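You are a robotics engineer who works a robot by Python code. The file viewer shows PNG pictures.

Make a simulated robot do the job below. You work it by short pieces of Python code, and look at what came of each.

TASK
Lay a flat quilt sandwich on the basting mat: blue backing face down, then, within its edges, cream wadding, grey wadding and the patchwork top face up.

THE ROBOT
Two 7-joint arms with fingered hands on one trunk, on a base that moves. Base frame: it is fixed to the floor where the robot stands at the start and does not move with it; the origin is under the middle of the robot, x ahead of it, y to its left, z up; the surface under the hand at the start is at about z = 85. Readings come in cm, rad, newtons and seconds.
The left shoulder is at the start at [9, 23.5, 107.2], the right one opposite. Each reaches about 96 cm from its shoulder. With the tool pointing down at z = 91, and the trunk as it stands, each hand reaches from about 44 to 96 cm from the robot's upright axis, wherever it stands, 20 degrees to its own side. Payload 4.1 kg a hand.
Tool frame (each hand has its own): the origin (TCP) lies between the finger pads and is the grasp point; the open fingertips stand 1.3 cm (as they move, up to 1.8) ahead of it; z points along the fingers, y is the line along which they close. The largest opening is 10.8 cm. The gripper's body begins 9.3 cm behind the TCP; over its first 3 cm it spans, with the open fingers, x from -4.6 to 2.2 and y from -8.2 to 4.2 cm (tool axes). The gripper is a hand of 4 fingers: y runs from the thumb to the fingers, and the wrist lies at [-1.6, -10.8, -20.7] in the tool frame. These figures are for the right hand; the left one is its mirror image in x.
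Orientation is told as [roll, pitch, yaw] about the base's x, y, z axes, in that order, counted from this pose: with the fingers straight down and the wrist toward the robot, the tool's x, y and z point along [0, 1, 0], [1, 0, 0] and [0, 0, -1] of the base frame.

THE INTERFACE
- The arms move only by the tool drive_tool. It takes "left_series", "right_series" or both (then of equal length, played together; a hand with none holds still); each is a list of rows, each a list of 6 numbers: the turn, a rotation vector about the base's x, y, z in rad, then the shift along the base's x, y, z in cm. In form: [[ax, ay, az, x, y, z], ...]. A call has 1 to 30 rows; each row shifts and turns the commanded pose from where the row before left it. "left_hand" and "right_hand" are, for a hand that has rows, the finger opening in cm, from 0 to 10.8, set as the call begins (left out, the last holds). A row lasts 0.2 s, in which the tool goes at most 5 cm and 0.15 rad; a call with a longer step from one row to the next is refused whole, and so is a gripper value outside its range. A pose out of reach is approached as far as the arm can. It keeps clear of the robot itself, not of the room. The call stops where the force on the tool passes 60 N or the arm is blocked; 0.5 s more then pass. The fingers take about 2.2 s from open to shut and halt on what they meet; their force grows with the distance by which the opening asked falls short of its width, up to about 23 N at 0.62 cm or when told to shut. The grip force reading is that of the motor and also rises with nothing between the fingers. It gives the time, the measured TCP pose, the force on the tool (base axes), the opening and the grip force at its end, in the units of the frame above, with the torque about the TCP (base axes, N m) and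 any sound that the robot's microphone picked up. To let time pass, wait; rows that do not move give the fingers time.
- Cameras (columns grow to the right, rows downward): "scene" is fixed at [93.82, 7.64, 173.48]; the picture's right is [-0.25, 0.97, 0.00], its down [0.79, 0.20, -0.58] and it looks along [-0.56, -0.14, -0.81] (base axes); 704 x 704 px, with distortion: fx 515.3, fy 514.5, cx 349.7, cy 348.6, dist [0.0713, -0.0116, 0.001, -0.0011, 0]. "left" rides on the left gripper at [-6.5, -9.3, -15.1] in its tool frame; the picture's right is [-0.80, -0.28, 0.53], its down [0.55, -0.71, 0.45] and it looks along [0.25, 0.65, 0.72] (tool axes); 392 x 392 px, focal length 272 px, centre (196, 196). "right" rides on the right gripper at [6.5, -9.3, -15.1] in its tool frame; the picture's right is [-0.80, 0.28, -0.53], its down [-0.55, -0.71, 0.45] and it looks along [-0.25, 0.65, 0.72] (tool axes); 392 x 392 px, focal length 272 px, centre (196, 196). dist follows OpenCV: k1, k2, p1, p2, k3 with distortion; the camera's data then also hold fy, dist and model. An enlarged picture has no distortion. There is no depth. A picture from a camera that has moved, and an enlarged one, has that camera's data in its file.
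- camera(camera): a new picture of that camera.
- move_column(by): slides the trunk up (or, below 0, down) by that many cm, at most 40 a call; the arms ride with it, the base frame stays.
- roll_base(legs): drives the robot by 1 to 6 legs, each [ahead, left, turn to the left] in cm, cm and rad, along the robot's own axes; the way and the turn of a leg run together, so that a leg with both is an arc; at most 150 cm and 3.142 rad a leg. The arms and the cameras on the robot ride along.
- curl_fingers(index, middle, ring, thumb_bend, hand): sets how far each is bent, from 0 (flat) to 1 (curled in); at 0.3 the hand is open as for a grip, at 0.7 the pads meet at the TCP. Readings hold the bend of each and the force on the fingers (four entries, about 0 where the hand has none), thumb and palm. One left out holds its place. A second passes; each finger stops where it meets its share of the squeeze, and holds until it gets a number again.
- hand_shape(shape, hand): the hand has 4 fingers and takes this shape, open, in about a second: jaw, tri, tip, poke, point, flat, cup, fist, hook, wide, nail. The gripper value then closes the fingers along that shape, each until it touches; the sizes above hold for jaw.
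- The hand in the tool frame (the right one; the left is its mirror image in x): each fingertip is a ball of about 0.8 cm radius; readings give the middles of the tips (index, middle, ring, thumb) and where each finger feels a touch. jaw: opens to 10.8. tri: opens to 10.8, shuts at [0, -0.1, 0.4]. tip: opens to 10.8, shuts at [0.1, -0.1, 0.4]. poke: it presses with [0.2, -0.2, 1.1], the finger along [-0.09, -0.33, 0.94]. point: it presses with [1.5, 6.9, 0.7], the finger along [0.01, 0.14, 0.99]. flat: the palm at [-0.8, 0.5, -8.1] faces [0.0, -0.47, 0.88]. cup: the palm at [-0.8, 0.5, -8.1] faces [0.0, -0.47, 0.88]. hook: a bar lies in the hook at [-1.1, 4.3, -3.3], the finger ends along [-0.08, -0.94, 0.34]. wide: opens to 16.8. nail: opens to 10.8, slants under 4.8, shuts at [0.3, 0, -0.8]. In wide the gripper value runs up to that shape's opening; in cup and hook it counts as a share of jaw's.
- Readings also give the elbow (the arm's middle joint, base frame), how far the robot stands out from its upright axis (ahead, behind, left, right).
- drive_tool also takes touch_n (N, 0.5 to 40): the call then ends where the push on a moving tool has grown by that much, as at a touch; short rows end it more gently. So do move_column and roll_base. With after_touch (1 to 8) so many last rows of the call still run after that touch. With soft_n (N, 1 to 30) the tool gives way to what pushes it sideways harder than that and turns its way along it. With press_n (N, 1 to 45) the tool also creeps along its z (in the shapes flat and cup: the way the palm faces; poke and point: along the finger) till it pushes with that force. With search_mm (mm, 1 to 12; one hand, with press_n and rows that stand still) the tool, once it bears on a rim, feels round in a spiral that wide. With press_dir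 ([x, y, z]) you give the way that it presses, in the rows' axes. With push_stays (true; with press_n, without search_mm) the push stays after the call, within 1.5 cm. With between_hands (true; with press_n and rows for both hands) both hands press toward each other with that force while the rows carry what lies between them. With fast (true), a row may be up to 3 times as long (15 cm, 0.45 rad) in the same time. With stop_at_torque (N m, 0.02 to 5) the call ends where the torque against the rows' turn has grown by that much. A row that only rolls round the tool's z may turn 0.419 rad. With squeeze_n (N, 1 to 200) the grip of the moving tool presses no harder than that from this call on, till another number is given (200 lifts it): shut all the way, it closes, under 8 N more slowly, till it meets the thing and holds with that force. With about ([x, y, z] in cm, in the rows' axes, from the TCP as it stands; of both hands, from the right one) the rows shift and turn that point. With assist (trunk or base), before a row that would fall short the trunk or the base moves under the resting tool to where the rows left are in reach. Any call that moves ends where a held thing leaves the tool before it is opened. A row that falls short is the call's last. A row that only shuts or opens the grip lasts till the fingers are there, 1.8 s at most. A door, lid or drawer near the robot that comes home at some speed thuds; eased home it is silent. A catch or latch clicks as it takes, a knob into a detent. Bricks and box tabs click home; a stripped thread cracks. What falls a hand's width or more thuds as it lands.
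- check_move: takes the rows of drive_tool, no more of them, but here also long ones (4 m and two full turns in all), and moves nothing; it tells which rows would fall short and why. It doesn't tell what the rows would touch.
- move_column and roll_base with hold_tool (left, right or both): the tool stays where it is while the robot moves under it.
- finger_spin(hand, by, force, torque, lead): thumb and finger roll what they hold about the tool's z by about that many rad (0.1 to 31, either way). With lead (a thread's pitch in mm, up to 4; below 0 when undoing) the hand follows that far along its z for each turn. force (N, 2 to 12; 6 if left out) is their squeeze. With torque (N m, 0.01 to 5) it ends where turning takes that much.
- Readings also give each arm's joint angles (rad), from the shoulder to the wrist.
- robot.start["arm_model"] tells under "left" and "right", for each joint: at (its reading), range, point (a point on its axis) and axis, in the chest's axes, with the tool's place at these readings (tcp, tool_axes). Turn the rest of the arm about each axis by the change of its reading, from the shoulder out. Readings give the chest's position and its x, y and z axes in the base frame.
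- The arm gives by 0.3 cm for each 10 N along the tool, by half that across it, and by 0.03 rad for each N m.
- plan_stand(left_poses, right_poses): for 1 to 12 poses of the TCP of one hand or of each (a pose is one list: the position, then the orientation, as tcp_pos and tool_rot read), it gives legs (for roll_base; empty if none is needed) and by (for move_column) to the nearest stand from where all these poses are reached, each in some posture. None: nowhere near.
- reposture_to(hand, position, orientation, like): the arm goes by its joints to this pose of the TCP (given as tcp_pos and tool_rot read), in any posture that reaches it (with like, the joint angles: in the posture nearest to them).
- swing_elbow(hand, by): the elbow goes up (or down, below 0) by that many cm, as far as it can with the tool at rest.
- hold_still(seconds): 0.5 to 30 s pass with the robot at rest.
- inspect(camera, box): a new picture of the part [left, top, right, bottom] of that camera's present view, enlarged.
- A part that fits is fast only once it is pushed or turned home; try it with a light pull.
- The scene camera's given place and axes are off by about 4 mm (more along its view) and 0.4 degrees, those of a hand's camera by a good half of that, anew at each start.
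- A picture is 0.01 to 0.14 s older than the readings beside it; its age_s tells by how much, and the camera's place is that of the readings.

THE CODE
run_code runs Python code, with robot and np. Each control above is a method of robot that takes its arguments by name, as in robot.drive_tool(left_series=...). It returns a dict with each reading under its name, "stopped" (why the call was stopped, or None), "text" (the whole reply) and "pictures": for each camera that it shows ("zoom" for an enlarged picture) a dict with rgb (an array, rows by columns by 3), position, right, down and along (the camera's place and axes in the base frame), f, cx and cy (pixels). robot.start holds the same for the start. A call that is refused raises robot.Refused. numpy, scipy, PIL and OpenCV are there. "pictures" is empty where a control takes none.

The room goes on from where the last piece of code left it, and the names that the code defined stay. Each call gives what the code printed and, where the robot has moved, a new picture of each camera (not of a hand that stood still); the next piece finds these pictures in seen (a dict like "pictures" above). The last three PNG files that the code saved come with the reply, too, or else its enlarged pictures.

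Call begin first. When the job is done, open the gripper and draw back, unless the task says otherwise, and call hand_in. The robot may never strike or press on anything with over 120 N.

Request:
begin()

```text
The code runs in /workdir/runs/start0.
time_s: 0.0
left_tcp_pos: [59.38, 31.97, 114.71]
left_tool_rot: [0.001, 0.002, 0.002]
left_contact_force: [0.0, -0.1, 0.5]
left_torque: [-0.01, 0.04, 0.0]
left_width: 10.76
left_gripper_force: 0.1
left_shape: jaw
left_bend: [0.3, 0.3, 0.3, 0.3]
left_finger forces: [0.0, 0.0, 0.0, 0.0, 0.0, 0.0]
left_fingertips: [[-0.94, 6.16, 0.4], [1.03, 6.24, 0.43], [2.83, 6.19, 0.05], [0.75, -6.09, 0.24]]
left_joint angles: [1.22, 1.119, -0.272, 2.019, 1.311, -2.012, 0.908]
left_elbow: [35.16, 51.55, 109.46]
right_tcp_pos: [59.03, -27.94, 115.87]
right_tool_rot: [0.001, 0.003, 0.001]
right_contact_force: [-0.6, 0.3, 0.0]
right_torque: [-0.02, 0.02, 0.02]
right_width: 10.78
right_gripper_force: 0.2
right_shape: jaw
right_bend: [0.3, 0.3, 0.3, 0.3]
right_finger forces: [0.0, 0.0, 0.0, 0.0, 0.0, 0.0]
right_fingertips: [[0.89, 6.16, 0.46], [-0.97, 6.21, 0.38], [-2.84, 6.24, 0.0], [-0.58, -6.1, 0.14]]
right_joint angles: [1.321, 1.094, -0.368, 2.033, 1.342, -2.012, 1.009]
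right_elbow: [36.4, -50.13, 111.15]
trunk travel left (down, up): [-56.5, 37.5]
robot x, y, heading: [0.07, 0.29, 0.002]
stands out: [67.5, 28.9, 60.0, 58.3]
chest position: [0.41, -0.09, 105.87]
chest axes: [[1.0, 0.0, -0.0041], [0.0, 1.0, -0.0001], [0.0041, 0.0001, 1.0]]
at 0 s; pictures: scene, right, left
```

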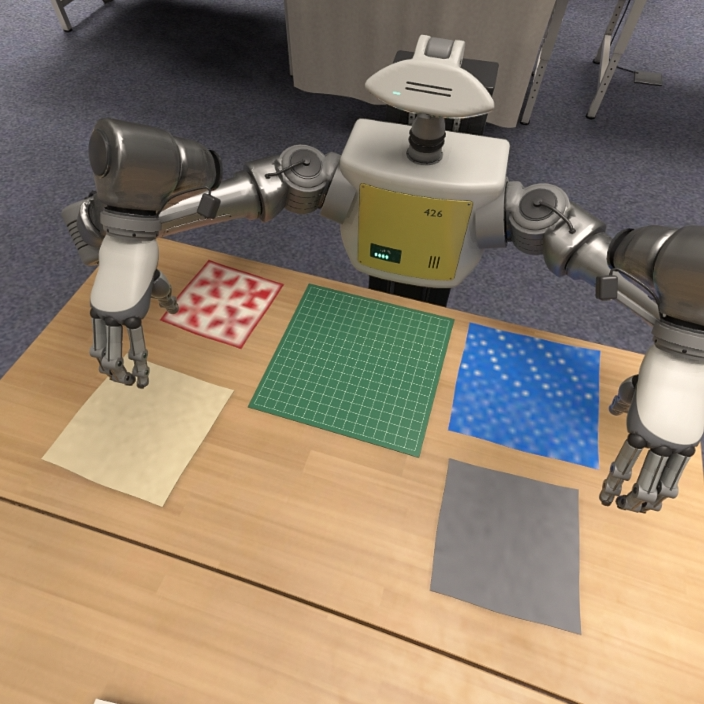

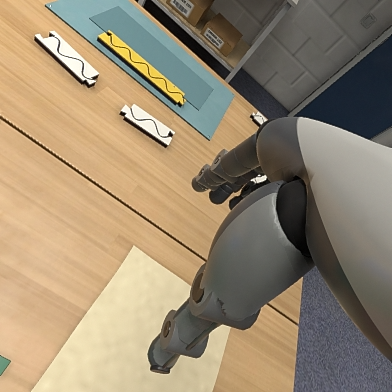

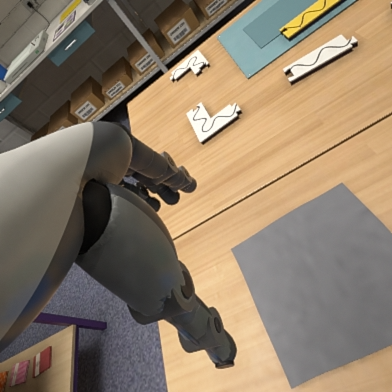

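```python
import numpy as np, cv2
from PIL import Image
print(robot.start.keys())
print({k:(v if k!='rgb' else v.shape) for k,v in robot.start['pictures']['scene'].items()})
for i,b in enumerate([[430,300,630,500],[140,220,320,400],[230,270,470,510]]):
    r=robot.inspect(camera='scene',box=b)
    z=r['pictures']['zoom']
    print({k:(v if k!='rgb' else v.shape) for k,v in z.items()})
    Image.fromarray(z['rgb']).save(f'z{i}.png')
```

```text
dict_keys(['stopped', 'text', 'time_s', 'left_tcp_pos', 'left_tool_rot', 'left_contact_force', 'left_torque', 'left_width', 'left_gripper_force', 'left_shape', 'left_bend', 'left_finger forces', 'left_fingertips', 'left_joint angles', 'left_elbow', 'right_tcp_pos', 'right_tool_rot', 'right_contact_force', 'right_torque', 'right_width', 'right_gripper_force', 'right_shape', 'right_bend', 'right_finger forces', 'right_fingertips', 'right_joint angles', 'right_elbow', 'trunk travel left (down, up)', 'robot x, y, heading', 'stands out', 'chest position', 'chest axes', 'pictures', 'arm_model'])
{'position': array([ 93.82,   7.64, 173.48]), 'right': array([-0.2458,  0.9693,  0.    ]), 'down': array([ 0.788 ,  0.1998, -0.5823]), 'along': array([-0.5644, -0.1431, -0.813 ]), 'f': 515.3, 'cx': 349.7, 'cy': 348.6, 'fy': 514.5, 'dist': array([ 0.0713, -0.0116,  0.001 , -0.0011,  0.    ]), 'model': 'radial', 'age_s': 0.076, 'rgb': (704, 704, 3)}
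{'position': array([ 93.82,   7.64, 173.48]), 'right': array([-0.2458,  0.9693,  0.    ]), 'down': array([ 0.788 ,  0.1998, -0.5823]), 'along': array([-0.5644, -0.1431, -0.813 ]), 'f': 1822.6, 'cx': -276.1, 'cy': 171.9, 'age_s': 0.076, 'rgb': (704, 704, 3)}
{'position': array([ 93.82,   7.64, 173.48]), 'right': array([-0.2458,  0.9693,  0.    ]), 'down': array([ 0.788 ,  0.1998, -0.5823]), 'along': array([-0.5644, -0.1431, -0.813 ]), 'f': 2018.6, 'cx': 815.3, 'cy': 502.4, 'age_s': 0.076, 'rgb': (704, 704, 3)}
{'position': array([ 93.82,   7.64, 173.48]), 'right': array([-0.2458,  0.9693,  0.    ]), 'down': array([ 0.788 ,  0.1998, -0.5823]), 'along': array([-0.5644, -0.1431, -0.813 ]), 'f': 1517.8, 'cx': 350.8, 'cy': 231.5, 'age_s': 0.076, 'rgb': (704, 704, 3)}
at 0 s; pictures: z0.png, z1.png, z2.png
```

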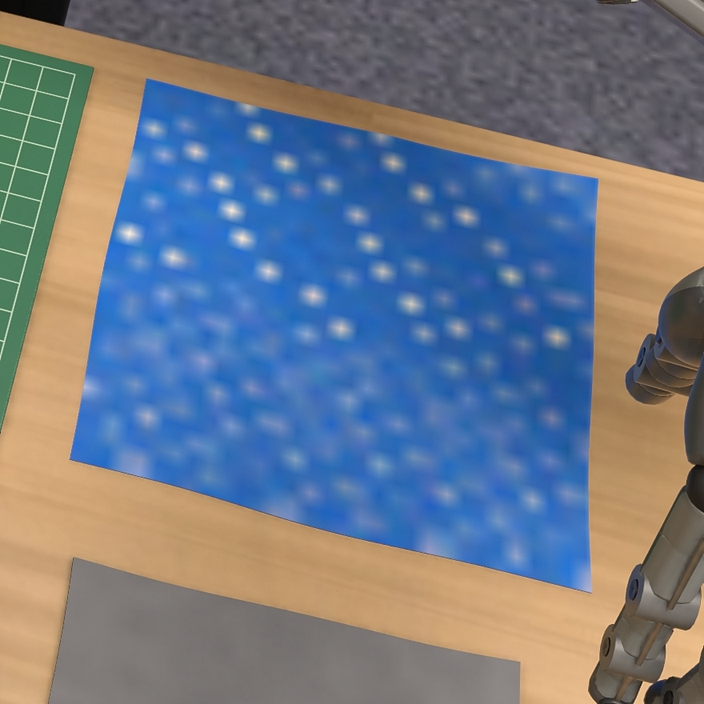

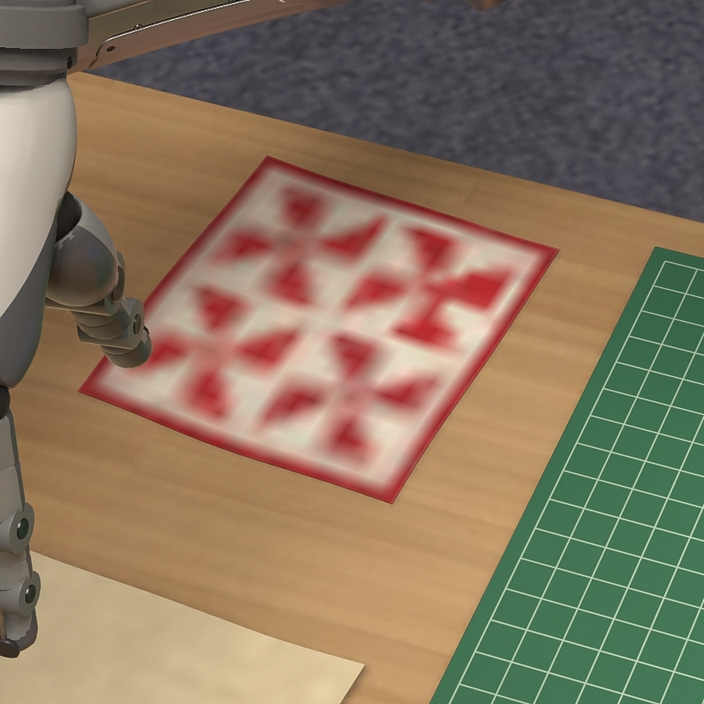

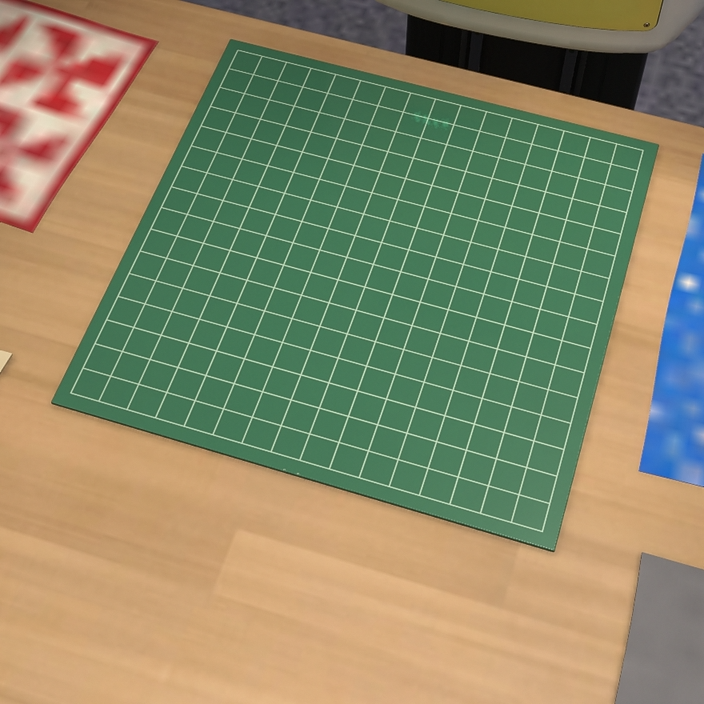

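```python
def proj(pic,P):
    P=np.asarray(P,float); d=P-np.asarray(pic['position'])
    X=d@np.asarray(pic['right']);Y=d@np.asarray(pic['down']);Z=d@np.asarray(pic['along'])
    x=X/Z;y=Y/Z
    if 'dist' in pic and pic['dist'] is not None:
        k1,k2,p1,p2,k3=pic['dist'];r2=x*x+y*y;rad=1+k1*r2+k2*r2*r2+k3*r2**3
        x,y=x*rad+2*p1*x*y+p2*(r2+2*x*x), y*rad+p1*(r2+2*y*y)+2*p2*x*y
    return np.stack([pic['f']*x+pic['cx'],pic.get('fy',pic['f'])*y+pic['cy']],-1)
def ray(pic,u,v):
    K=np.array([[pic['f'],0,pic['cx']],[0,pic.get('fy',pic['f']),pic['cy']],[0,0,1]])
    dist=np.array(pic['dist'],float) if 'dist' in pic else np.zeros(5)
    x,y=cv2.undistortPoints(np.array([[[u,v]]],float),K,dist)[0,0]
    return x*np.asarray(pic['right'])+y*np.asarray(pic['down'])+np.asarray(pic['along'])
def unproj(pic,u,v,z=85):
    d=ray(pic,u,v);p=np.asarray(pic['position']);return p+d*(z-p[2])/d[2]
def ortho(pic,x0=15,x1=95,y0=-62,y1=62,s=8,z=85,grid=10,name=None):
    # up = +x, left = +y
    xs=x1-(np.arange(int((x1-x0)*s))+.5)/s; ys=y1-(np.arange(int((y1-y0)*s))+.5)/s
    X,Y=np.meshgrid(xs,ys,indexing='ij')
    uv=proj(pic,np.stack([X,Y,np.full_like(X,z)],-1)).astype(np.float32)
    im=cv2.remap(pic['rgb'],uv[...,0],uv[...,1],cv2.INTER_CUBIC)
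    raw=im.copy()
    if grid:
        ov=im.copy()
        for x in range(int(np.ceil(x0/grid))*grid,int(x1)+1,grid):
            r=int((x1-x)*s);cv2.line(ov,(0,r),(im.shape[1],r),(0,0,0),1);cv2.putText(im,str(x),(2,r-2),0,.45,(255,255,0),1);cv2.putText(ov,str(x),(2,r-2),0,.45,(255,255,0),1)
        for y in range(int(np.ceil(y0/grid))*grid,int(y1)+1,grid):
            c=int((y1-y)*s);cv2.line(ov,(c,0),(c,im.shape[0]),(0,0,0),1);cv2.putText(im,str(y),(c+2,12),0,.45,(255,255,0),1);cv2.putText(ov,str(y),(c+2,12),0,.45,(255,255,0),1)
        im=cv2.addWeighted(im,.7,ov,.3,0)
    if name: Image.fromarray(im).save(name)
    return raw
S=robot.start['pictures']['scene']
ortho(S,x0=10,x1=100,y0=-70,y1=70,name='o.png')
for n,pts in dict(mat=[(309,284),(454,319),(419,456),(249,406)],blue=[(471,323),(600,351),(598,468),(449,430)],grey=[(449,459),(579,490),(581,633),(430,590)],cream=[(125,357),(234,391),(163,506),(43,459)],top=[(209,261),(283,285),(241,348),(161,320)]).items():
    P=np.array([unproj(S,*p) for p in pts]);print(n,P[:,:2].round(1).tolist(),np.linalg.norm(P-np.roll(P,-1,0),axis=1).round(1))
print(robot.start['arm_model'])
```

```text
mat [[16.8, -21.6], [19.0, 12.3], [52.7, 10.3], [50.6, -23.6]] [34.  33.8 33.9 33.8]
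blue [[19.2, 16.0], [20.2, 42.6], [46.9, 41.5], [46.1, 14.9]] [26.6 26.7 26.5 27. ]
grey [[52.0, 15.7], [51.9, 38.2], [74.2, 38.0], [74.3, 15.6]] [22.5 22.3 22.4 22.3]
cream [[45.8, -52.3], [48.1, -27.6], [72.3, -30.7], [69.4, -55.1]] [24.7 24.5 24.6 23.8]
top [[15.7, -46.8], [18.6, -27.3], [37.9, -30.2], [35.0, -49.6]] [19.7 19.4 19.7 19.6]
{'left': {'at': [1.22016, 1.11841, -0.27192, 2.01865, 1.31022, -2.01184, 0.90827], 'range': [[-1.15192, 2.96706], [-0.40143, 2.56563], [-2.56563, 2.56563], [0.03491, 2.51327], [-2.86234, 2.86234], [-2.00713, 2.00713], [-3.00197, 3.00197]], 'point': [[6.57, 16.55, 0.06], [8.6, 23.49, 1.43], [15.98, 32.3, 1.37], [34.79, 51.52, 3.57], [39.26, 45.59, 11.72], [47.46, 33.59, 30.03], [50.8, 33.59, 25.65]], 'axis': [[0.0012, -0.9553, -0.2956], [0.3399, -0.2776, 0.8985], [-0.6418, -0.7669, 0.0058], [0.5709, -0.4828, -0.664], [-0.1836, 0.7132, -0.6765], [-0.6261, -0.6154, -0.4789], [-0.607, -0.001, 0.7947]], 'slides': [False, False, False, False, False, False, False], 'tcp': [58.41, 31.99, 9.4], 'tool_axes': [[-0.0009, 1.0, 0.0006], [1.0, 0.0009, 0.0065], [0.0064, 0.0006, -1.0]]}, 'right': {'at': [1.32139, 1.09502, -0.36809, 2.03278, 1.34303, -2.01271, 1.0088], 'range': [[-1.15192, 2.96706], [-0.40143, 2.56563], [-2.56563, 2.56563], [0.03491, 2.51327], [-2.86234, 2.86234], [-2.00713, 2.00713], [-3.00197, 3.00197]], 'point': [[6.57, -16.58, 0.06], [8.67, -23.45, 1.63], [16.46, -31.87, 2.19], [36.15, -49.98, 5.79], [40.04, -43.28, 13.64], [47.2, -29.6, 31.18], [50.54, -29.6, 26.81]], 'axis': [[-0.0012, -0.9554, 0.2954], [-0.243, -0.2863, -0.9268], [0.6784, -0.7331, 0.0485], [-0.5594, -0.4726, 0.681], [0.1239, 0.7646, 0.6325], [0.6721, -0.5336, 0.5134], [0.6069, -0.0003, -0.7948]], 'slides': [False, False, False, False, False, False, False], 'tcp':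 [58.16, -27.98, 10.56], 'tool_axes': [[0.0008, 1.0, 0.0002], [1.0, -0.0008, 0.0064], [0.0064, 0.0002, -1.0]]}}
at 0 s; pictures: o.png
```

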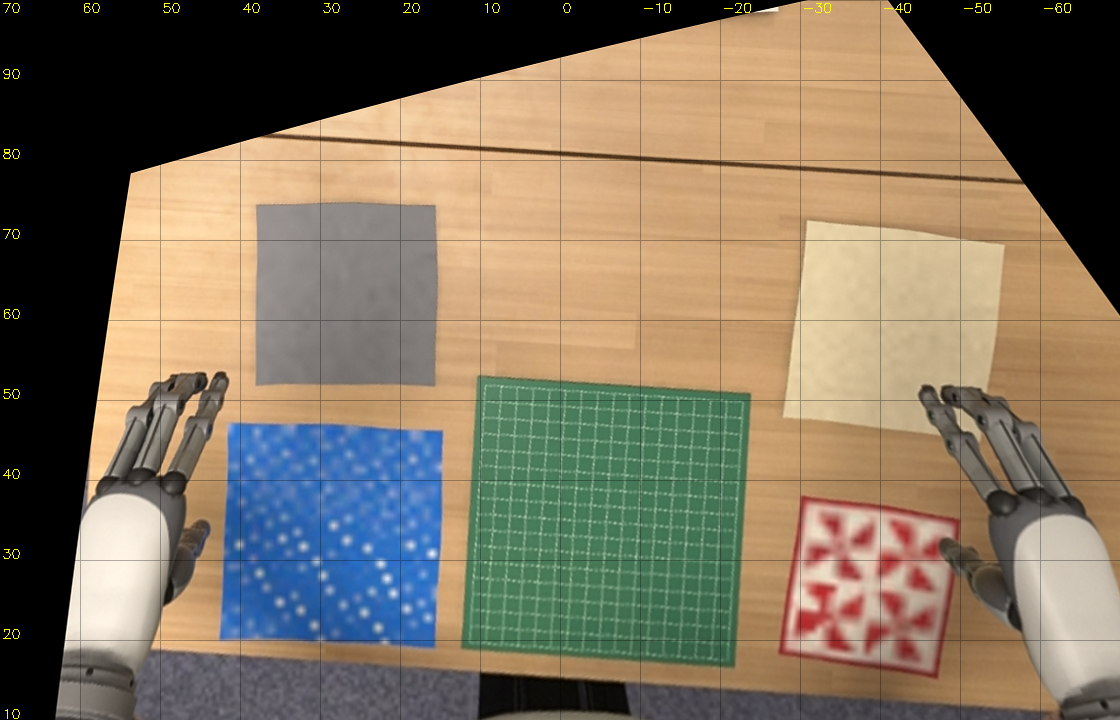

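```python
import time
for p in [(292,88),(400,105),(517,127),(527,122),(592,117),(70,30)]:
    print(p,unproj(S,*p,z=0).round(1))
r=robot.inspect(camera='scene',box=[270,0,670,400]);Image.fromarray(r['pictures']['zoom']['rgb']).save('z0.png')
print(robot.plan_stand(left_poses=[[45,40,86,0,0,0],[45,40,116,0,0,0],[22,6,86,0,0,0],[50,6,116,0,0,0]],right_poses=[[45,17,86,0,0,0],[45,17,116,0,0,0],[21,-17,86,0,0,0],[50,-17,116,0,0,0]]))
print(robot.plan_stand(left_poses=[[45,40,86,0,0,0],[45,40,116,0,0,0]],right_poses=[[45,17,86,0,0,0],[45,17,116,0,0,0]]))
```

```text
(292, 88) [-214.8 -108.2    0. ]
(400, 105) [-212.7  -38.2    0. ]
(517, 127) [-205.3   32.7    0. ]
(527, 122) [-211.8   38.     0. ]
(592, 117) [-225.    74.3    0. ]
(70, 30) [-243.5 -278.1    0. ]
{'stopped': None, 'text': 'legs: []\nby: 30.0', 'legs': [], 'by': 30.0, 'pictures': {}}
{'stopped': None, 'text': 'legs: []\nby: 0.0', 'legs': [], 'by': 0.0, 'pictures': {}}
at 0 s; pictures: scene, z0.png
```

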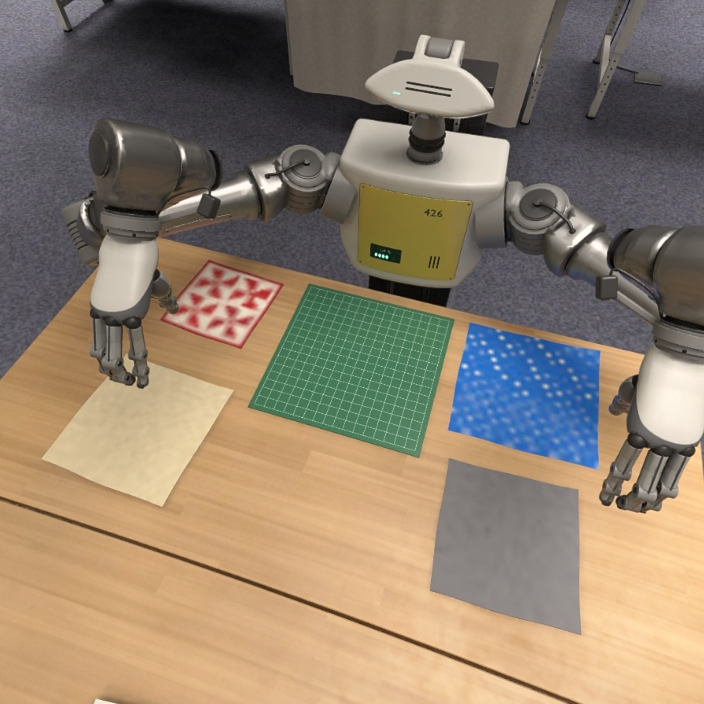

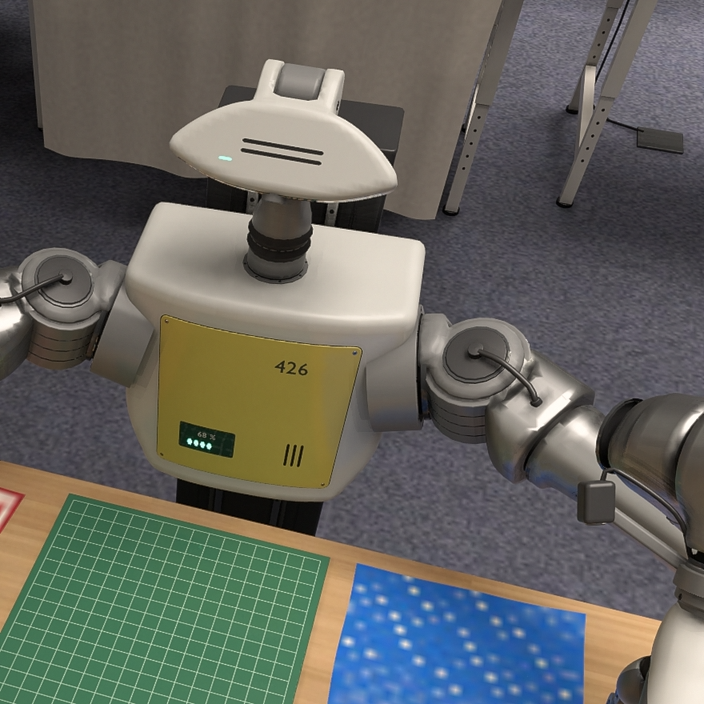

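```python
from scipy.spatial.transform import Rotation as Rot
R0=np.array([[0,1,0],[1,0,0],[0,0,-1.]]).T
ST=dict(robot.start)
def upd(r):
    for k,v in r.items():
        if k not in('pictures',): ST[k]=v
    return r
def brief(r=None,hands=('left','right')):
    r=ST if r is None else r
    print('t',r.get('time_s'),'stopped:',r.get('stopped'))
    for h in hands:
        if h+'_tcp_pos' in r:
            print(' ',h,np.round(r[h+'_tcp_pos'],2),np.round(r[h+'_tool_rot'],3),'F',np.round(r[h+'_contact_force'],1),'w',r[h+'_width'],'g',r[h+'_gripper_force'],'ff',r.get(h+'_finger forces'))
def rot(h): return Rot.from_euler('xyz',ST[h+'_tool_rot'])
def pos(h): return np.array(ST[h+'_tcp_pos'],float)
def Rm(h): return rot(h).as_matrix()@R0
def tips(h): return pos(h)+np.array(ST[h+'_fingertips'])@Rm(h).T
r=upd(robot.roll_base(legs=[[-24,12,0]]));print(r['text'])
r=upd(robot.move_column(by=15));print(r['text'])
```

```text
time_s: 2.5
left_tcp_pos: [34.8, 44.32, 114.66]
left_tool_rot: [0.001, 0.003, 0.006]
left_contact_force: [0.2, 0.3, 0.4]
left_torque: [0.01, 0.04, 0.0]
left_width: 10.76
left_gripper_force: 0.1
left_shape: jaw
left_bend: [0.3, 0.3, 0.3, 0.3]
left_finger forces: [0.0, 0.0, 0.1, 0.1, 0.0, 0.0]
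left_fingertips: [[-0.94, 6.16, 0.4], [1.03, 6.24, 0.43], [2.83, 6.19, 0.05], [0.75, -6.09, 0.24]]
left_joint angles: [1.222, 1.117, -0.274, 2.016, 1.309, -2.012, 0.908]
left_elbow: [10.55, 63.8, 109.47]
right_tcp_pos: [34.91, -15.62, 115.75]
right_tool_rot: [0.0, 0.004, 0.003]
right_contact_force: [-0.3, 0.7, 0.5]
right_torque: [-0.01, 0.03, 0.0]
right_width: 10.78
right_gripper_force: 0.1
right_shape: jaw
right_bend: [0.3, 0.3, 0.3, 0.3]
right_finger forces: [0.0, 0.0, 0.0, 0.0, 0.1, 0.0]
right_fingertips: [[0.89, 6.16, 0.46], [-0.97, 6.21, 0.38], [-2.84, 6.24, 0.0], [-0.58, -6.1, 0.14]]
right_joint angles: [1.323, 1.094, -0.37, 2.03, 1.342, -2.012, 1.007]
right_elbow: [12.46, -37.69, 111.59]
trunk travel left (down, up): [-56.5, 37.5]
robot x, y, heading: [-24.32, 11.96, 0.003]
stands out: [67.6, 28.9, 60.0, 58.2]
chest position: [-24.02, 12.04, 105.84]
chest axes: [[1.0, 0.0039, -0.0044], [-0.0039, 1.0, -0.0001], [0.0044, 0.0001, 1.0]]
time_s: 5.0
left_tcp_pos: [34.76, 44.42, 129.45]
left_tool_rot: [0.001, 0.003, 0.006]
left_contact_force: [-0.6, 0.4, -0.6]
left_torque: [-0.03, 0.0, -0.01]
left_width: 10.76
left_gripper_force: 0.0
left_shape: jaw
left_bend: [0.3, 0.3, 0.3, 0.3]
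left_finger forces: [0.0, 0.0, 0.0, 0.0, 0.0, 0.0]
left_fingertips: [[-0.94, 6.16, 0.4], [1.03, 6.24, 0.43], [2.83, 6.19, 0.05], [0.75, -6.09, 0.24]]
left_joint angles: [1.218, 1.117, -0.269, 2.019, 1.309, -2.016, 0.908]
left_elbow: [10.73, 63.6, 123.97]
right_tcp_pos: [34.89, -15.66, 130.76]
right_tool_rot: [0.0, 0.004, 0.003]
right_contact_force: [-0.2, -1.4, 0.3]
right_torque: [0.01, 0.02, -0.02]
right_width: 10.78
right_gripper_force: 0.0
right_shape: jaw
right_bend: [0.3, 0.3, 0.3, 0.3]
right_finger forces: [0.1, 0.0, 0.0, 0.1, 0.0, 0.0]
right_fingertips: [[0.89, 6.16, 0.46], [-0.97, 6.21, 0.38], [-2.84, 6.24, 0.0], [-0.58, -6.1, 0.14]]
right_joint angles: [1.321, 1.094, -0.368, 2.033, 1.344, -2.014, 1.009]
right_elbow: [12.15, -37.67, 126.41]
trunk travel left (down, up): [-71.5, 22.5]
robot x, y, heading: [-24.31, 11.96, 0.003]
stands out: [67.6, 28.9, 60.0, 58.3]
chest position: [-23.87, 11.98, 120.76]
chest axes: [[1.0, 0.0039, -0.0044], [-0.0039, 1.0, -0.0001], [0.0044, 0.0001, 1.0]]
at 5 s; pictures: scene, right, left
```

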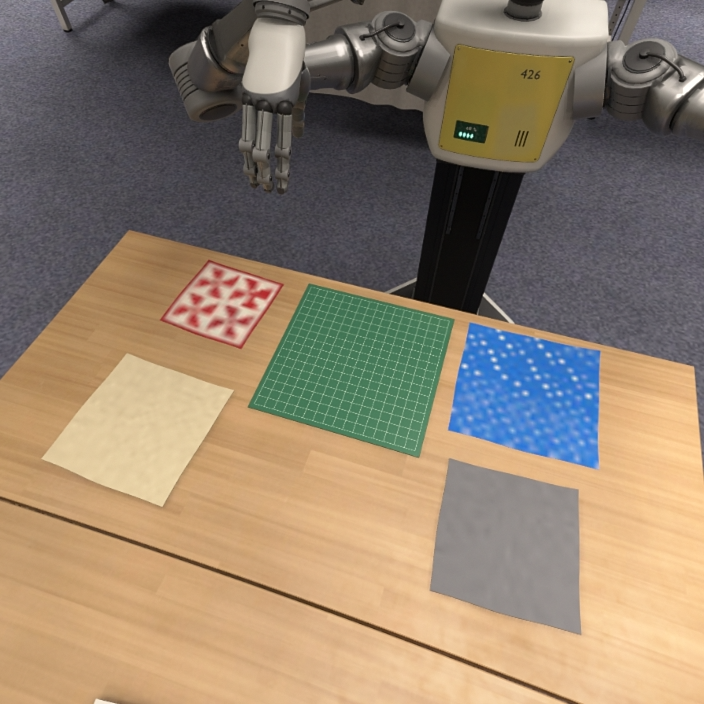

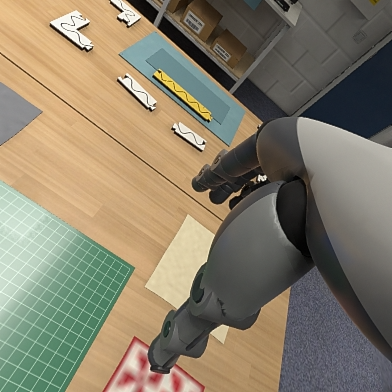

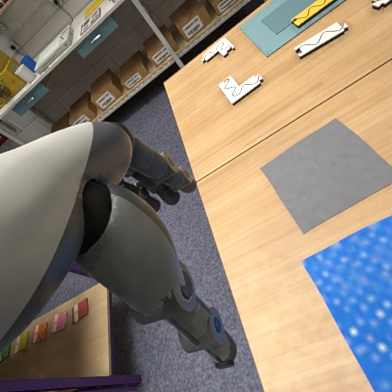

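```python
S1=seen['scene']
REF={}
for n,b in dict(blue=[430,300,630,500],top=[140,220,320,400],mat=[230,250,470,490],cream=[30,320,250,540],grey=[400,440,610,650]).items():
    REF[n]=robot.inspect(camera='scene',box=b)['pictures']['zoom']
def mkrows(h,p,e,n):
    dp=np.asarray(p,float)-pos(h) if p is not None else np.zeros(3)
    dr=(Rot.from_euler('xyz',e)*rot(h).inv()).as_rotvec() if e is not None else np.zeros(3)
    return dr,dp
def go(L=None,R=None,step=3.0,astep=0.1,check=False,lw=None,rw=None,still=0,**kw):
    """L,R = (pos,euler) ; None entries keep"""
    d={}
    for h,t in(('left',L),('right',R)):
        if t is not None: d[h]=mkrows(h,t[0],t[1],1)
    n=max(1,max(int(np.ceil(max(np.linalg.norm(dp)/step,np.linalg.norm(dr)/astep))) for dr,dp in d.values()))
    n=min(n,30-still)
    a={h+'_series':[list(np.r_[dr,dp]/n)]*n+[[0]*6]*still for h,(dr,dp) in d.items()}
    if check: return robot.check_move(**a)['text']
    if lw is not None:a['left_hand']=lw
    if rw is not None:a['right_hand']=rw
    r=upd(robot.drive_tool(**a,**kw))
    if r['stopped']: print('STOP',r['stopped'])
    return r
print(go(L=([58,8,95],[0,0,0]),R=([58,-15,95],[0,0,0]),check=True))
r=upd(robot.hand_shape(shape='tip',hand='left'));r=upd(robot.hand_shape(shape='tip',hand='right'));print(r['text'])
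```

```text
every row is in reach
left fingertips at the last pose, as now bent (base frame): [[64.0, 6.9, 95.0], [64.1, 8.8, 95.0], [64.1, 10.6, 95.4], [51.8, 8.5, 95.2]]
right fingertips at the last pose, as now bent (base frame): [[64.0, -14.2, 94.8], [64.1, -16.1, 94.8], [64.1, -17.9, 95.2], [51.8, -15.8, 95.0]]
time_s: 6.9
left_tcp_pos: [34.8, 44.31, 129.65]
left_tool_rot: [0.001, 0.003, 0.006]
left_contact_force: [0.1, 0.7, 0.0]
left_torque: [0.03, 0.0, -0.02]
left_width: 10.09
left_gripper_force: 0.3
left_shape: tip
left_bend: [0.31, 0.93, 0.95, 0.31]
left_finger forces: [0.0, 0.0, 0.0, 0.1, 0.0, 0.0]
left_fingertips: [[-0.14, 6.11, 0.26], [1.04, -0.38, -5.07], [2.66, -0.61, -6.02], [0.75, -6.09, 0.24]]
left_joint angles: [1.22, 1.115, -0.269, 2.018, 1.309, -2.016, 0.908]
left_elbow: [10.61, 63.7, 123.95]
right_tcp_pos: [34.73, -15.58, 130.79]
right_tool_rot: [0.0, 0.002, 0.003]
right_contact_force: [0.0, 0.5, -0.3]
right_torque: [0.02, 0.0, -0.01]
right_width: 10.39
right_gripper_force: 0.1
right_shape: tip
right_bend: [0.31, 0.9, 0.93, 0.31]
right_finger forces: [0.1, 0.0, 0.0, 0.1, 0.0, 0.1]
right_fingertips: [[0.11, 5.92, 0.38], [-0.96, -0.39, -4.59], [-2.75, -0.77, -5.71], [-0.58, -6.1, 0.14]]
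right_joint angles: [1.321, 1.094, -0.368, 2.032, 1.344, -2.014, 1.009]
right_elbow: [12.41, -38.03, 126.53]
trunk travel left (down, up): [-71.5, 22.5]
robot x, y, heading: [-24.31, 11.96, 0.003]
stands out: [66.5, 28.9, 59.9, 58.2]
chest position: [-23.91, 11.98, 120.77]
chest axes: [[1.0, 0.0038, -0.0041], [-0.0039, 1.0, -0.0001], [0.0041, 0.0001, 1.0]]
at 7 s; pictures: scene, right, left, 014_zoom.png, 015_zoom.png, 016_zoom.png
```

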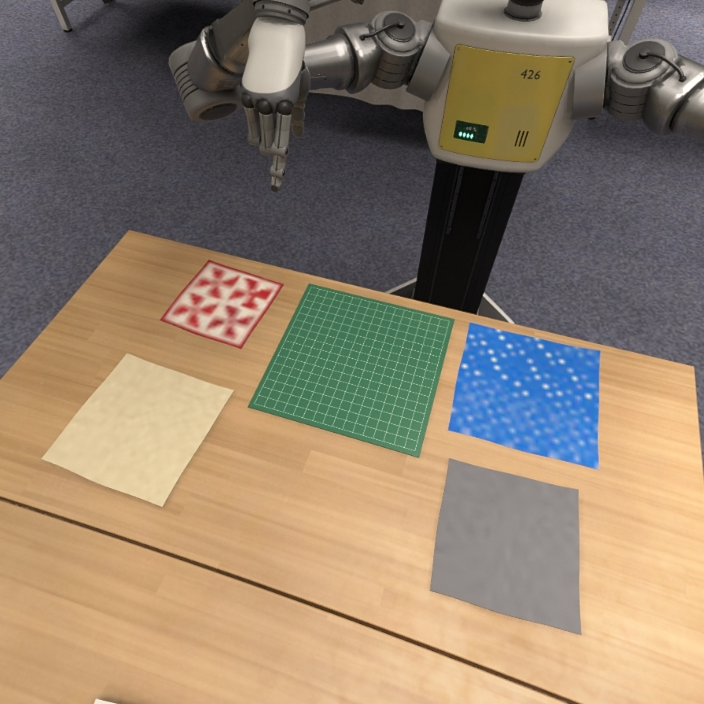

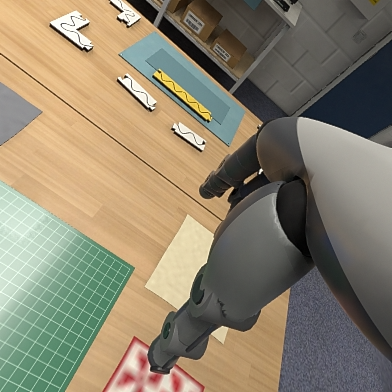

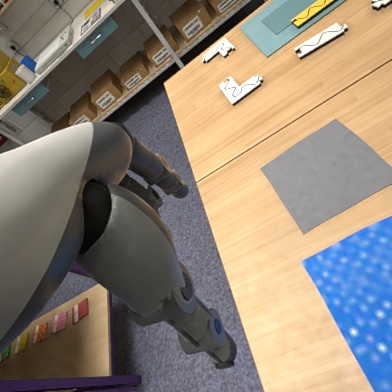

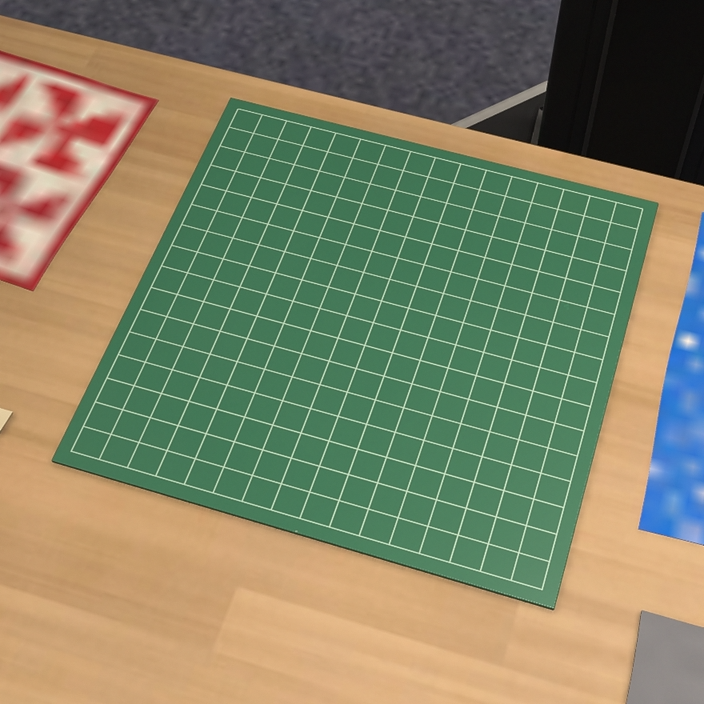

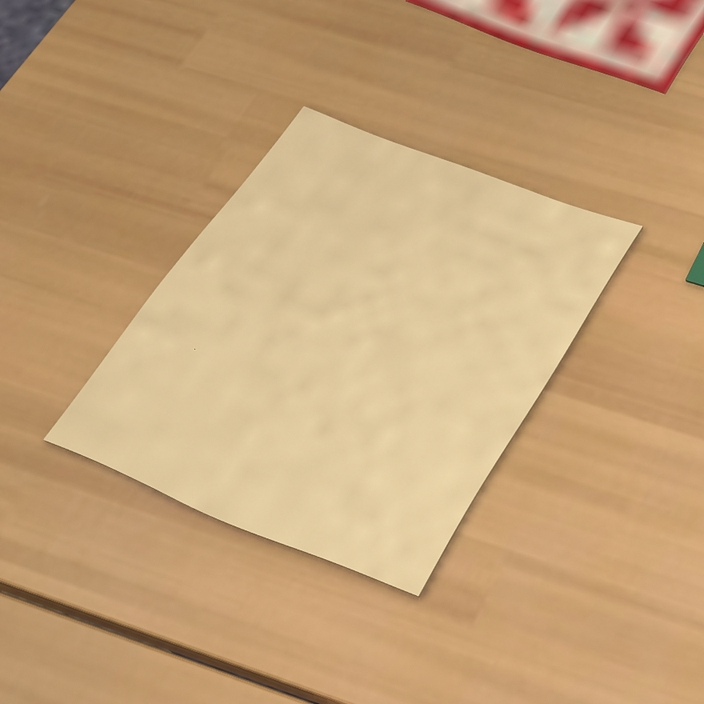

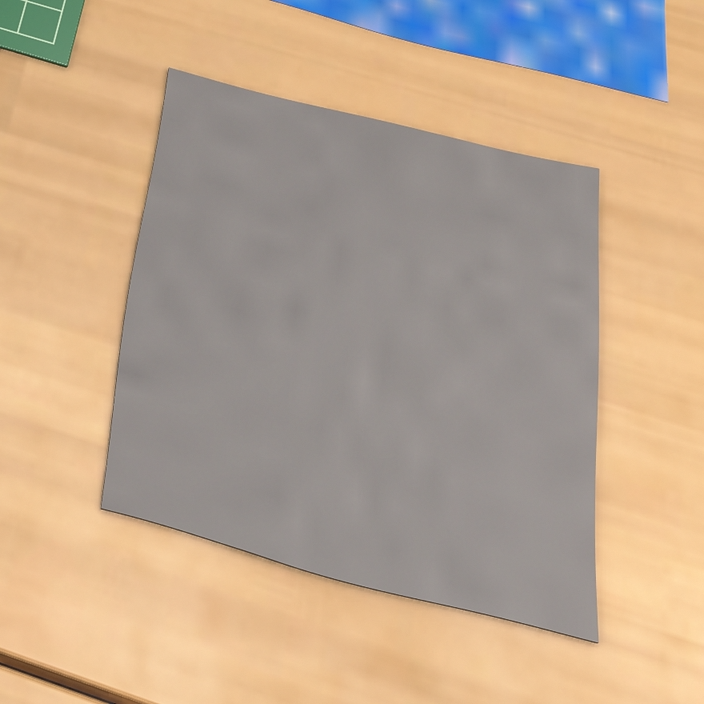

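```python
r=go(L=([57,7,92],[0,0,0]),R=([57,-17,92],[0,0,0]),lw=3,rw=3);brief()
r=go(L=([57,7,88.5],[0,0,0]),R=([57,-17,88.5],[0,0,0]),step=1.5);brief()
for h in('left','right'):
    r=upd(robot.drive_tool(**{h+'_series':[[0,0,0,0,0,-0.2]]*22},touch_n=2.5));brief(hands=[h]);print(tips(h).round(2),ST[h+'_fingertips'])
print(r['text'])
def zoom(P,half=60,cam='scene',name=None,marks=None):
    base=S1 if cam=='scene' else robot.camera(camera=cam)['pictures'][cam]
    u,v=proj(base,P);W=base['rgb'].shape[0]
    u=min(max(u,half),W-half);v=min(max(v,half),W-half)
    z=robot.inspect(camera=cam,box=[int(u-half),int(v-half),int(u-half)+2*half,int(v-half)+2*half])['pictures']['zoom']
    if name:
        im=z['rgb'].copy()
        if marks is not None:
            for m in marks:
                a=proj(z,m);cv2.circle(im,(int(round(a[0])),int(round(a[1]))),3,(255,0,255),-1)
        Image.fromarray(im).save(name)
    return z
zl=zoom(pos('left'),name='zl.png',marks=tips('left')[[0,3]]);zr=zoom(pos('right'),name='zr.png',marks=tips('right')[[0,3]])
```

```text
t 14.1 stopped: None
  left [57.14  6.8  92.42] [ 0.001  0.    -0.005] F [-0.4  0.7 -0.5] w 2.59 g 0.1 ff [0.1, 0.0, 0.0, 0.0, 0.0, 0.0]
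  right [ 56.71 -17.31  92.23] [0.    0.002 0.003] F [-0.6 -0.4 -0.6] w 3.04 g 0.1 ff [0.0, 0.1, 0.0, 0.0, 0.0, 0.0]
t 15.7 stopped: None
  left [57.03  7.16 88.15] [0.    0.    0.004] F [0.2 0.3 0.3] w 2.59 g 0.1 ff [0.1, 0.0, 0.1, 0.1, 0.0, 0.0]
  right [ 57.11 -16.83  88.35] [ 0.004 -0.004 -0.005] F [ 0.9 -0.5  0.5] w 3.04 g 0.0 ff [0.0, 0.1, 0.0, 0.0, 0.0, 0.1]
t 18.6 stopped: stopped in row 12 (left hand): the force on the tool changed by as much as was asked; the commanded pose now lies on the row's line, as far along as the tool got
  left [56.77  7.14 86.39] [0.    0.    0.004] F [ 0.1 -0.9  0.5] w 3.24 g 0.0 ff [0.1, 0.0, 0.1, 0.1, 0.1, 0.0]
[[58.91  7.21 85.97]
 [56.35  7.96 91.5 ]
 [55.95  9.91 92.4 ]
 [54.44  7.26 86.09]] [[0.06, 2.14, 0.42], [0.82, -0.42, -5.11], [2.77, -0.81, -6.01], [0.13, -2.33, 0.3]]
t 21.7 stopped: stopped in row 13 (right hand): the force on the tool changed by as much as was asked; the commanded pose now lies on the row's line, as far along as the tool got
  right [ 57.19 -17.03  86.38] [ 0.004 -0.004 -0.005] F [0.1 0.  1.3] w 3.06 g 0.0 ff [0.8, 0.0, 0.0, 0.0, 0.5, 0.0]
[[ 59.45 -17.08  85.95]
 [ 56.74 -17.91  91.33]
 [ 56.27 -19.65  92.34]
 [ 54.83 -17.04  86.01]] [[-0.04, 2.26, 0.44], [-0.86, -0.43, -4.96], [-2.6, -0.88, -5.97], [-0.02, -2.36, 0.36]]
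time_s: 21.7
left_tcp_pos: [56.78, 7.12, 86.35]
left_tool_rot: [0.0, 0.0, 0.004]
left_contact_force: [0.1, 0.4, 0.3]
left_torque: [-0.01, -0.02, -0.01]
left_width: 3.08
left_gripper_force: 0.1
left_shape: tip
left_bend: [0.58, 0.93, 0.95, 0.58]
left_finger forces: [0.4, 0.1, 0.1, 0.0, 0.1, 0.1]
left_fingertips: [[-0.03, 2.29, 0.57], [0.82, -0.42, -5.11], [2.77, -0.81, -6.01], [0.13, -2.33, 0.3]]
left_touch: [[-0.29, 2.42, 1.41], -, -, -]
left_joint angles: [1.243, 0.188, -1.222, 0.984, 0.644, -1.131, 1.183]
left_elbow: [20.31, 32.16, 109.25]
right_tcp_pos: [57.19, -17.03, 86.38]
right_tool_rot: [0.004, -0.004, -0.005]
right_contact_force: [0.1, 0.0, 1.3]
right_torque: [0.02, 0.0, -0.03]
right_width: 3.06
right_gripper_force: 0.0
right_shape: tip
right_bend: [0.59, 0.93, 0.95, 0.59]
right_finger forces: [0.8, 0.0, 0.0, 0.0, 0.5, 0.0]
right_fingertips: [[-0.04, 2.26, 0.44], [-0.86, -0.43, -4.96], [-2.6, -0.88, -5.97], [-0.02, -2.36, 0.36]]
right_touch: [[0.32, 2.42, 1.33], -, -, [0.2, -2.67, 1.3]]
right_joint angles: [0.915, 0.747, -0.88, 1.326, 0.721, -1.045, 0.764]
right_elbow: [13.86, -31.31, 106.36]
right joints allow a turn about the tool's z of: [0.873, -1.047]
trunk travel left (down, up): [-71.3, 22.7]
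robot x, y, heading: [-24.31, 11.96, 0.003]
stands out: [86.4, 28.9, 30.6, 51.7]
chest position: [-23.85, 11.9, 120.6]
chest axes: [[1.0, 0.0039, -0.0051], [-0.0039, 1.0, 0.0012], [0.0051, -0.0012, 1.0]]
stopped in row 13 (right hand): the force on the tool changed by as much as was asked; the commanded pose now lies on the row's line, as far along as the tool got
at 22 s; pictures: scene, right, left, zl.png, zr.png
```

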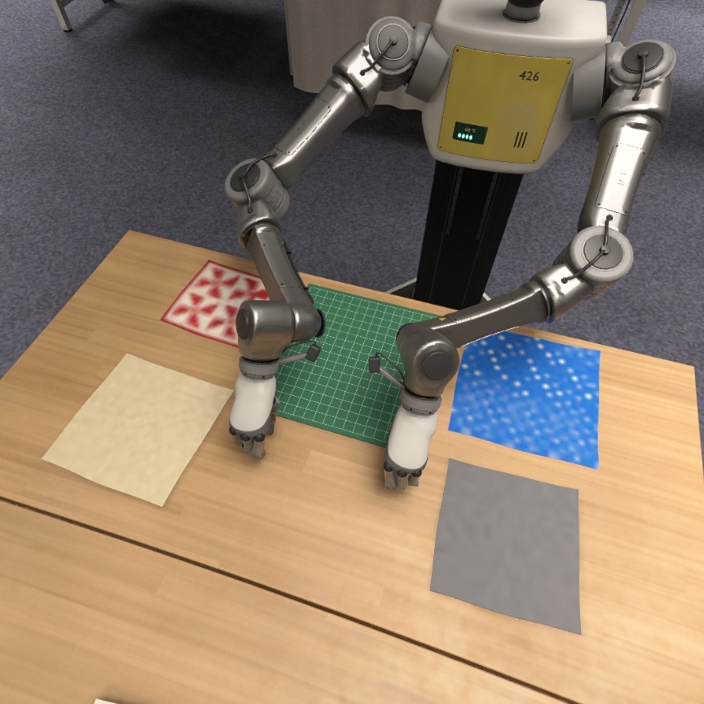

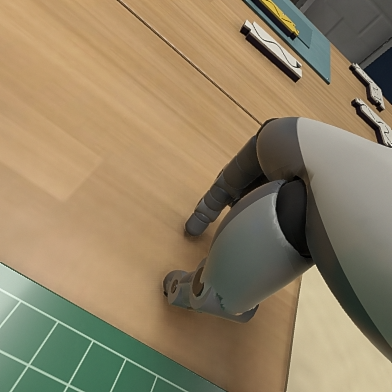

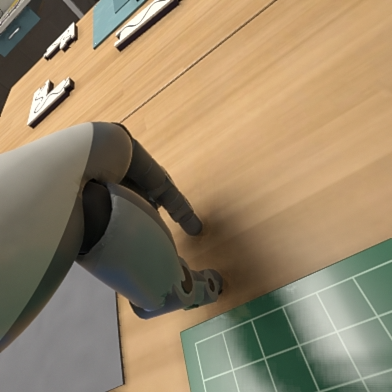

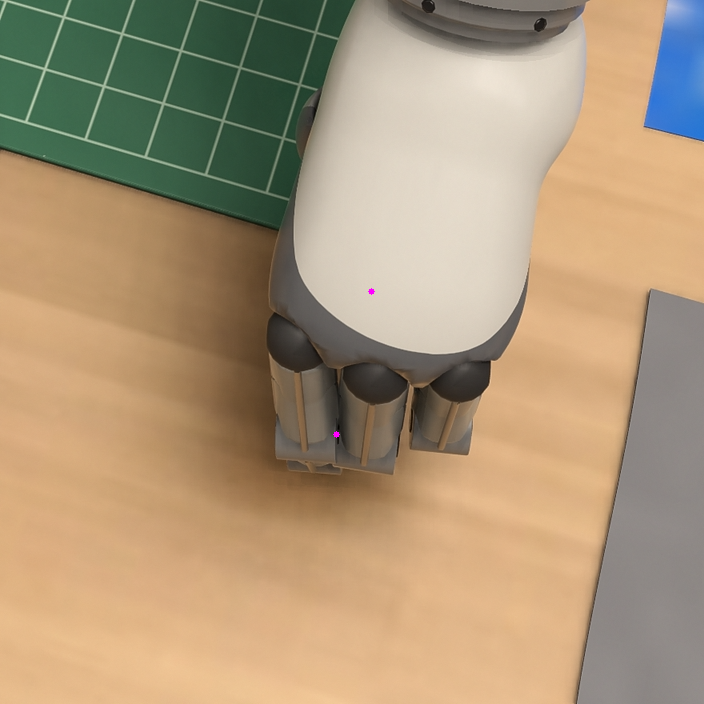

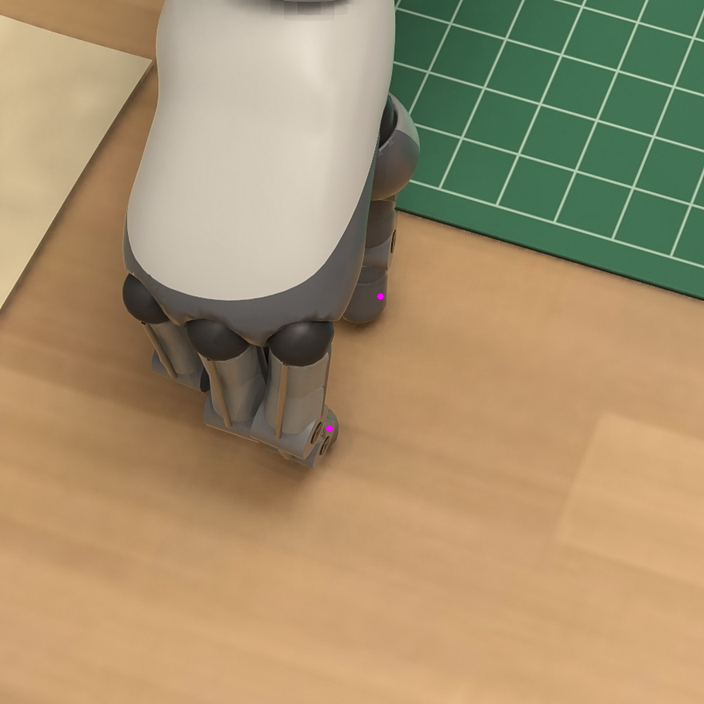

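```python
CMD={h:[pos(h),rot(h)] for h in('left','right')}
def sync(*hs):
    for h in hs or ('left','right'): CMD[h]=[pos(h),rot(h)]
def drive(L=None,R=None,**kw):
    a={}
    if L is not None:a['left_series']=[list(map(float,x)) for x in L]
    if R is not None:a['right_series']=[list(map(float,x)) for x in R]
    r=upd(robot.drive_tool(**a,**kw))
    for h,rows in(('left',L),('right',R)):
        if rows is None: continue
        if r['stopped'] or 'press_n' in kw or 'soft_n' in kw: sync(h)
        else:
            for x in rows:
                CMD[h]=[CMD[h][0]+np.array(x[3:]),Rot.from_rotvec(x[:3])*CMD[h][1]]
    if r['stopped']: print('STOP',r['stopped'])
    return r
def mkrows(h,p,e):
    dp=np.asarray(p,float)-CMD[h][0] if p is not None else np.zeros(3)
    dr=(Rot.from_euler('xyz',e)*CMD[h][1].inv()).as_rotvec() if e is not None else np.zeros(3)
    return dr,dp
def go(L=None,R=None,step=3.0,astep=0.1,check=False,lw=None,rw=None,still=0,**kw):
    d={}
    for h,t in(('left',L),('right',R)):
        if t is not None: d[h]=mkrows(h,t[0],t[1])
    n=max(1,max(int(np.ceil(max(np.linalg.norm(dp)/step,np.linalg.norm(dr)/astep))) for dr,dp in d.values()))
    n=min(n,30-still)
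    a={h:[list(np.r_[dr,dp]/n)]*n+[[0]*6]*still for h,(dr,dp) in d.items()}
    if check: return robot.check_move(**{h+'_series':v for h,v in a.items()})['text']
    if lw is not None:kw['left_hand']=lw
    if rw is not None:kw['right_hand']=rw
    return drive(a.get('left'),a.get('right'),**kw)
def cam(c): return robot.camera(camera=c)['pictures'][c]
go(L=([52,12,96],[0,0,0]),R=([50,-22,96],[0,0,0]),still=3);brief()
pl=robot.inspect(camera='left',box=[0,0,392,392])['pictures']['zoom'];pr=robot.inspect(camera='right',box=[0,0,392,392])['pictures']['zoom']
a=ortho(pl,38,58,-28,16,s=20,z=85.2,grid=0);b=ortho(pr,38,58,-28,16,s=20,z=85.2,grid=0);c=ortho(REF['mat'],38,58,-28,16,s=20,z=85.2,grid=0)
Image.fromarray(np.vstack([a,b,c])).save('o.png')
```

```text
t 23.6 stopped: None
  left [51.92 11.95 95.89] [0.    0.    0.004] F [ 0.7 -0.8 -0.1] w 3.08 g 0.0 ff [0.0, 0.1, 0.0, 0.0, 0.0, 0.0]
  right [ 50.   -21.63  95.96] [0.002 0.    0.004] F [ 0.6 -0.4  0.1] w 3.17 g 0.1 ff [0.1, 0.0, 0.0, 0.1, 0.0, 0.1]
at 24 s; pictures: scene, right, left, o.png
```

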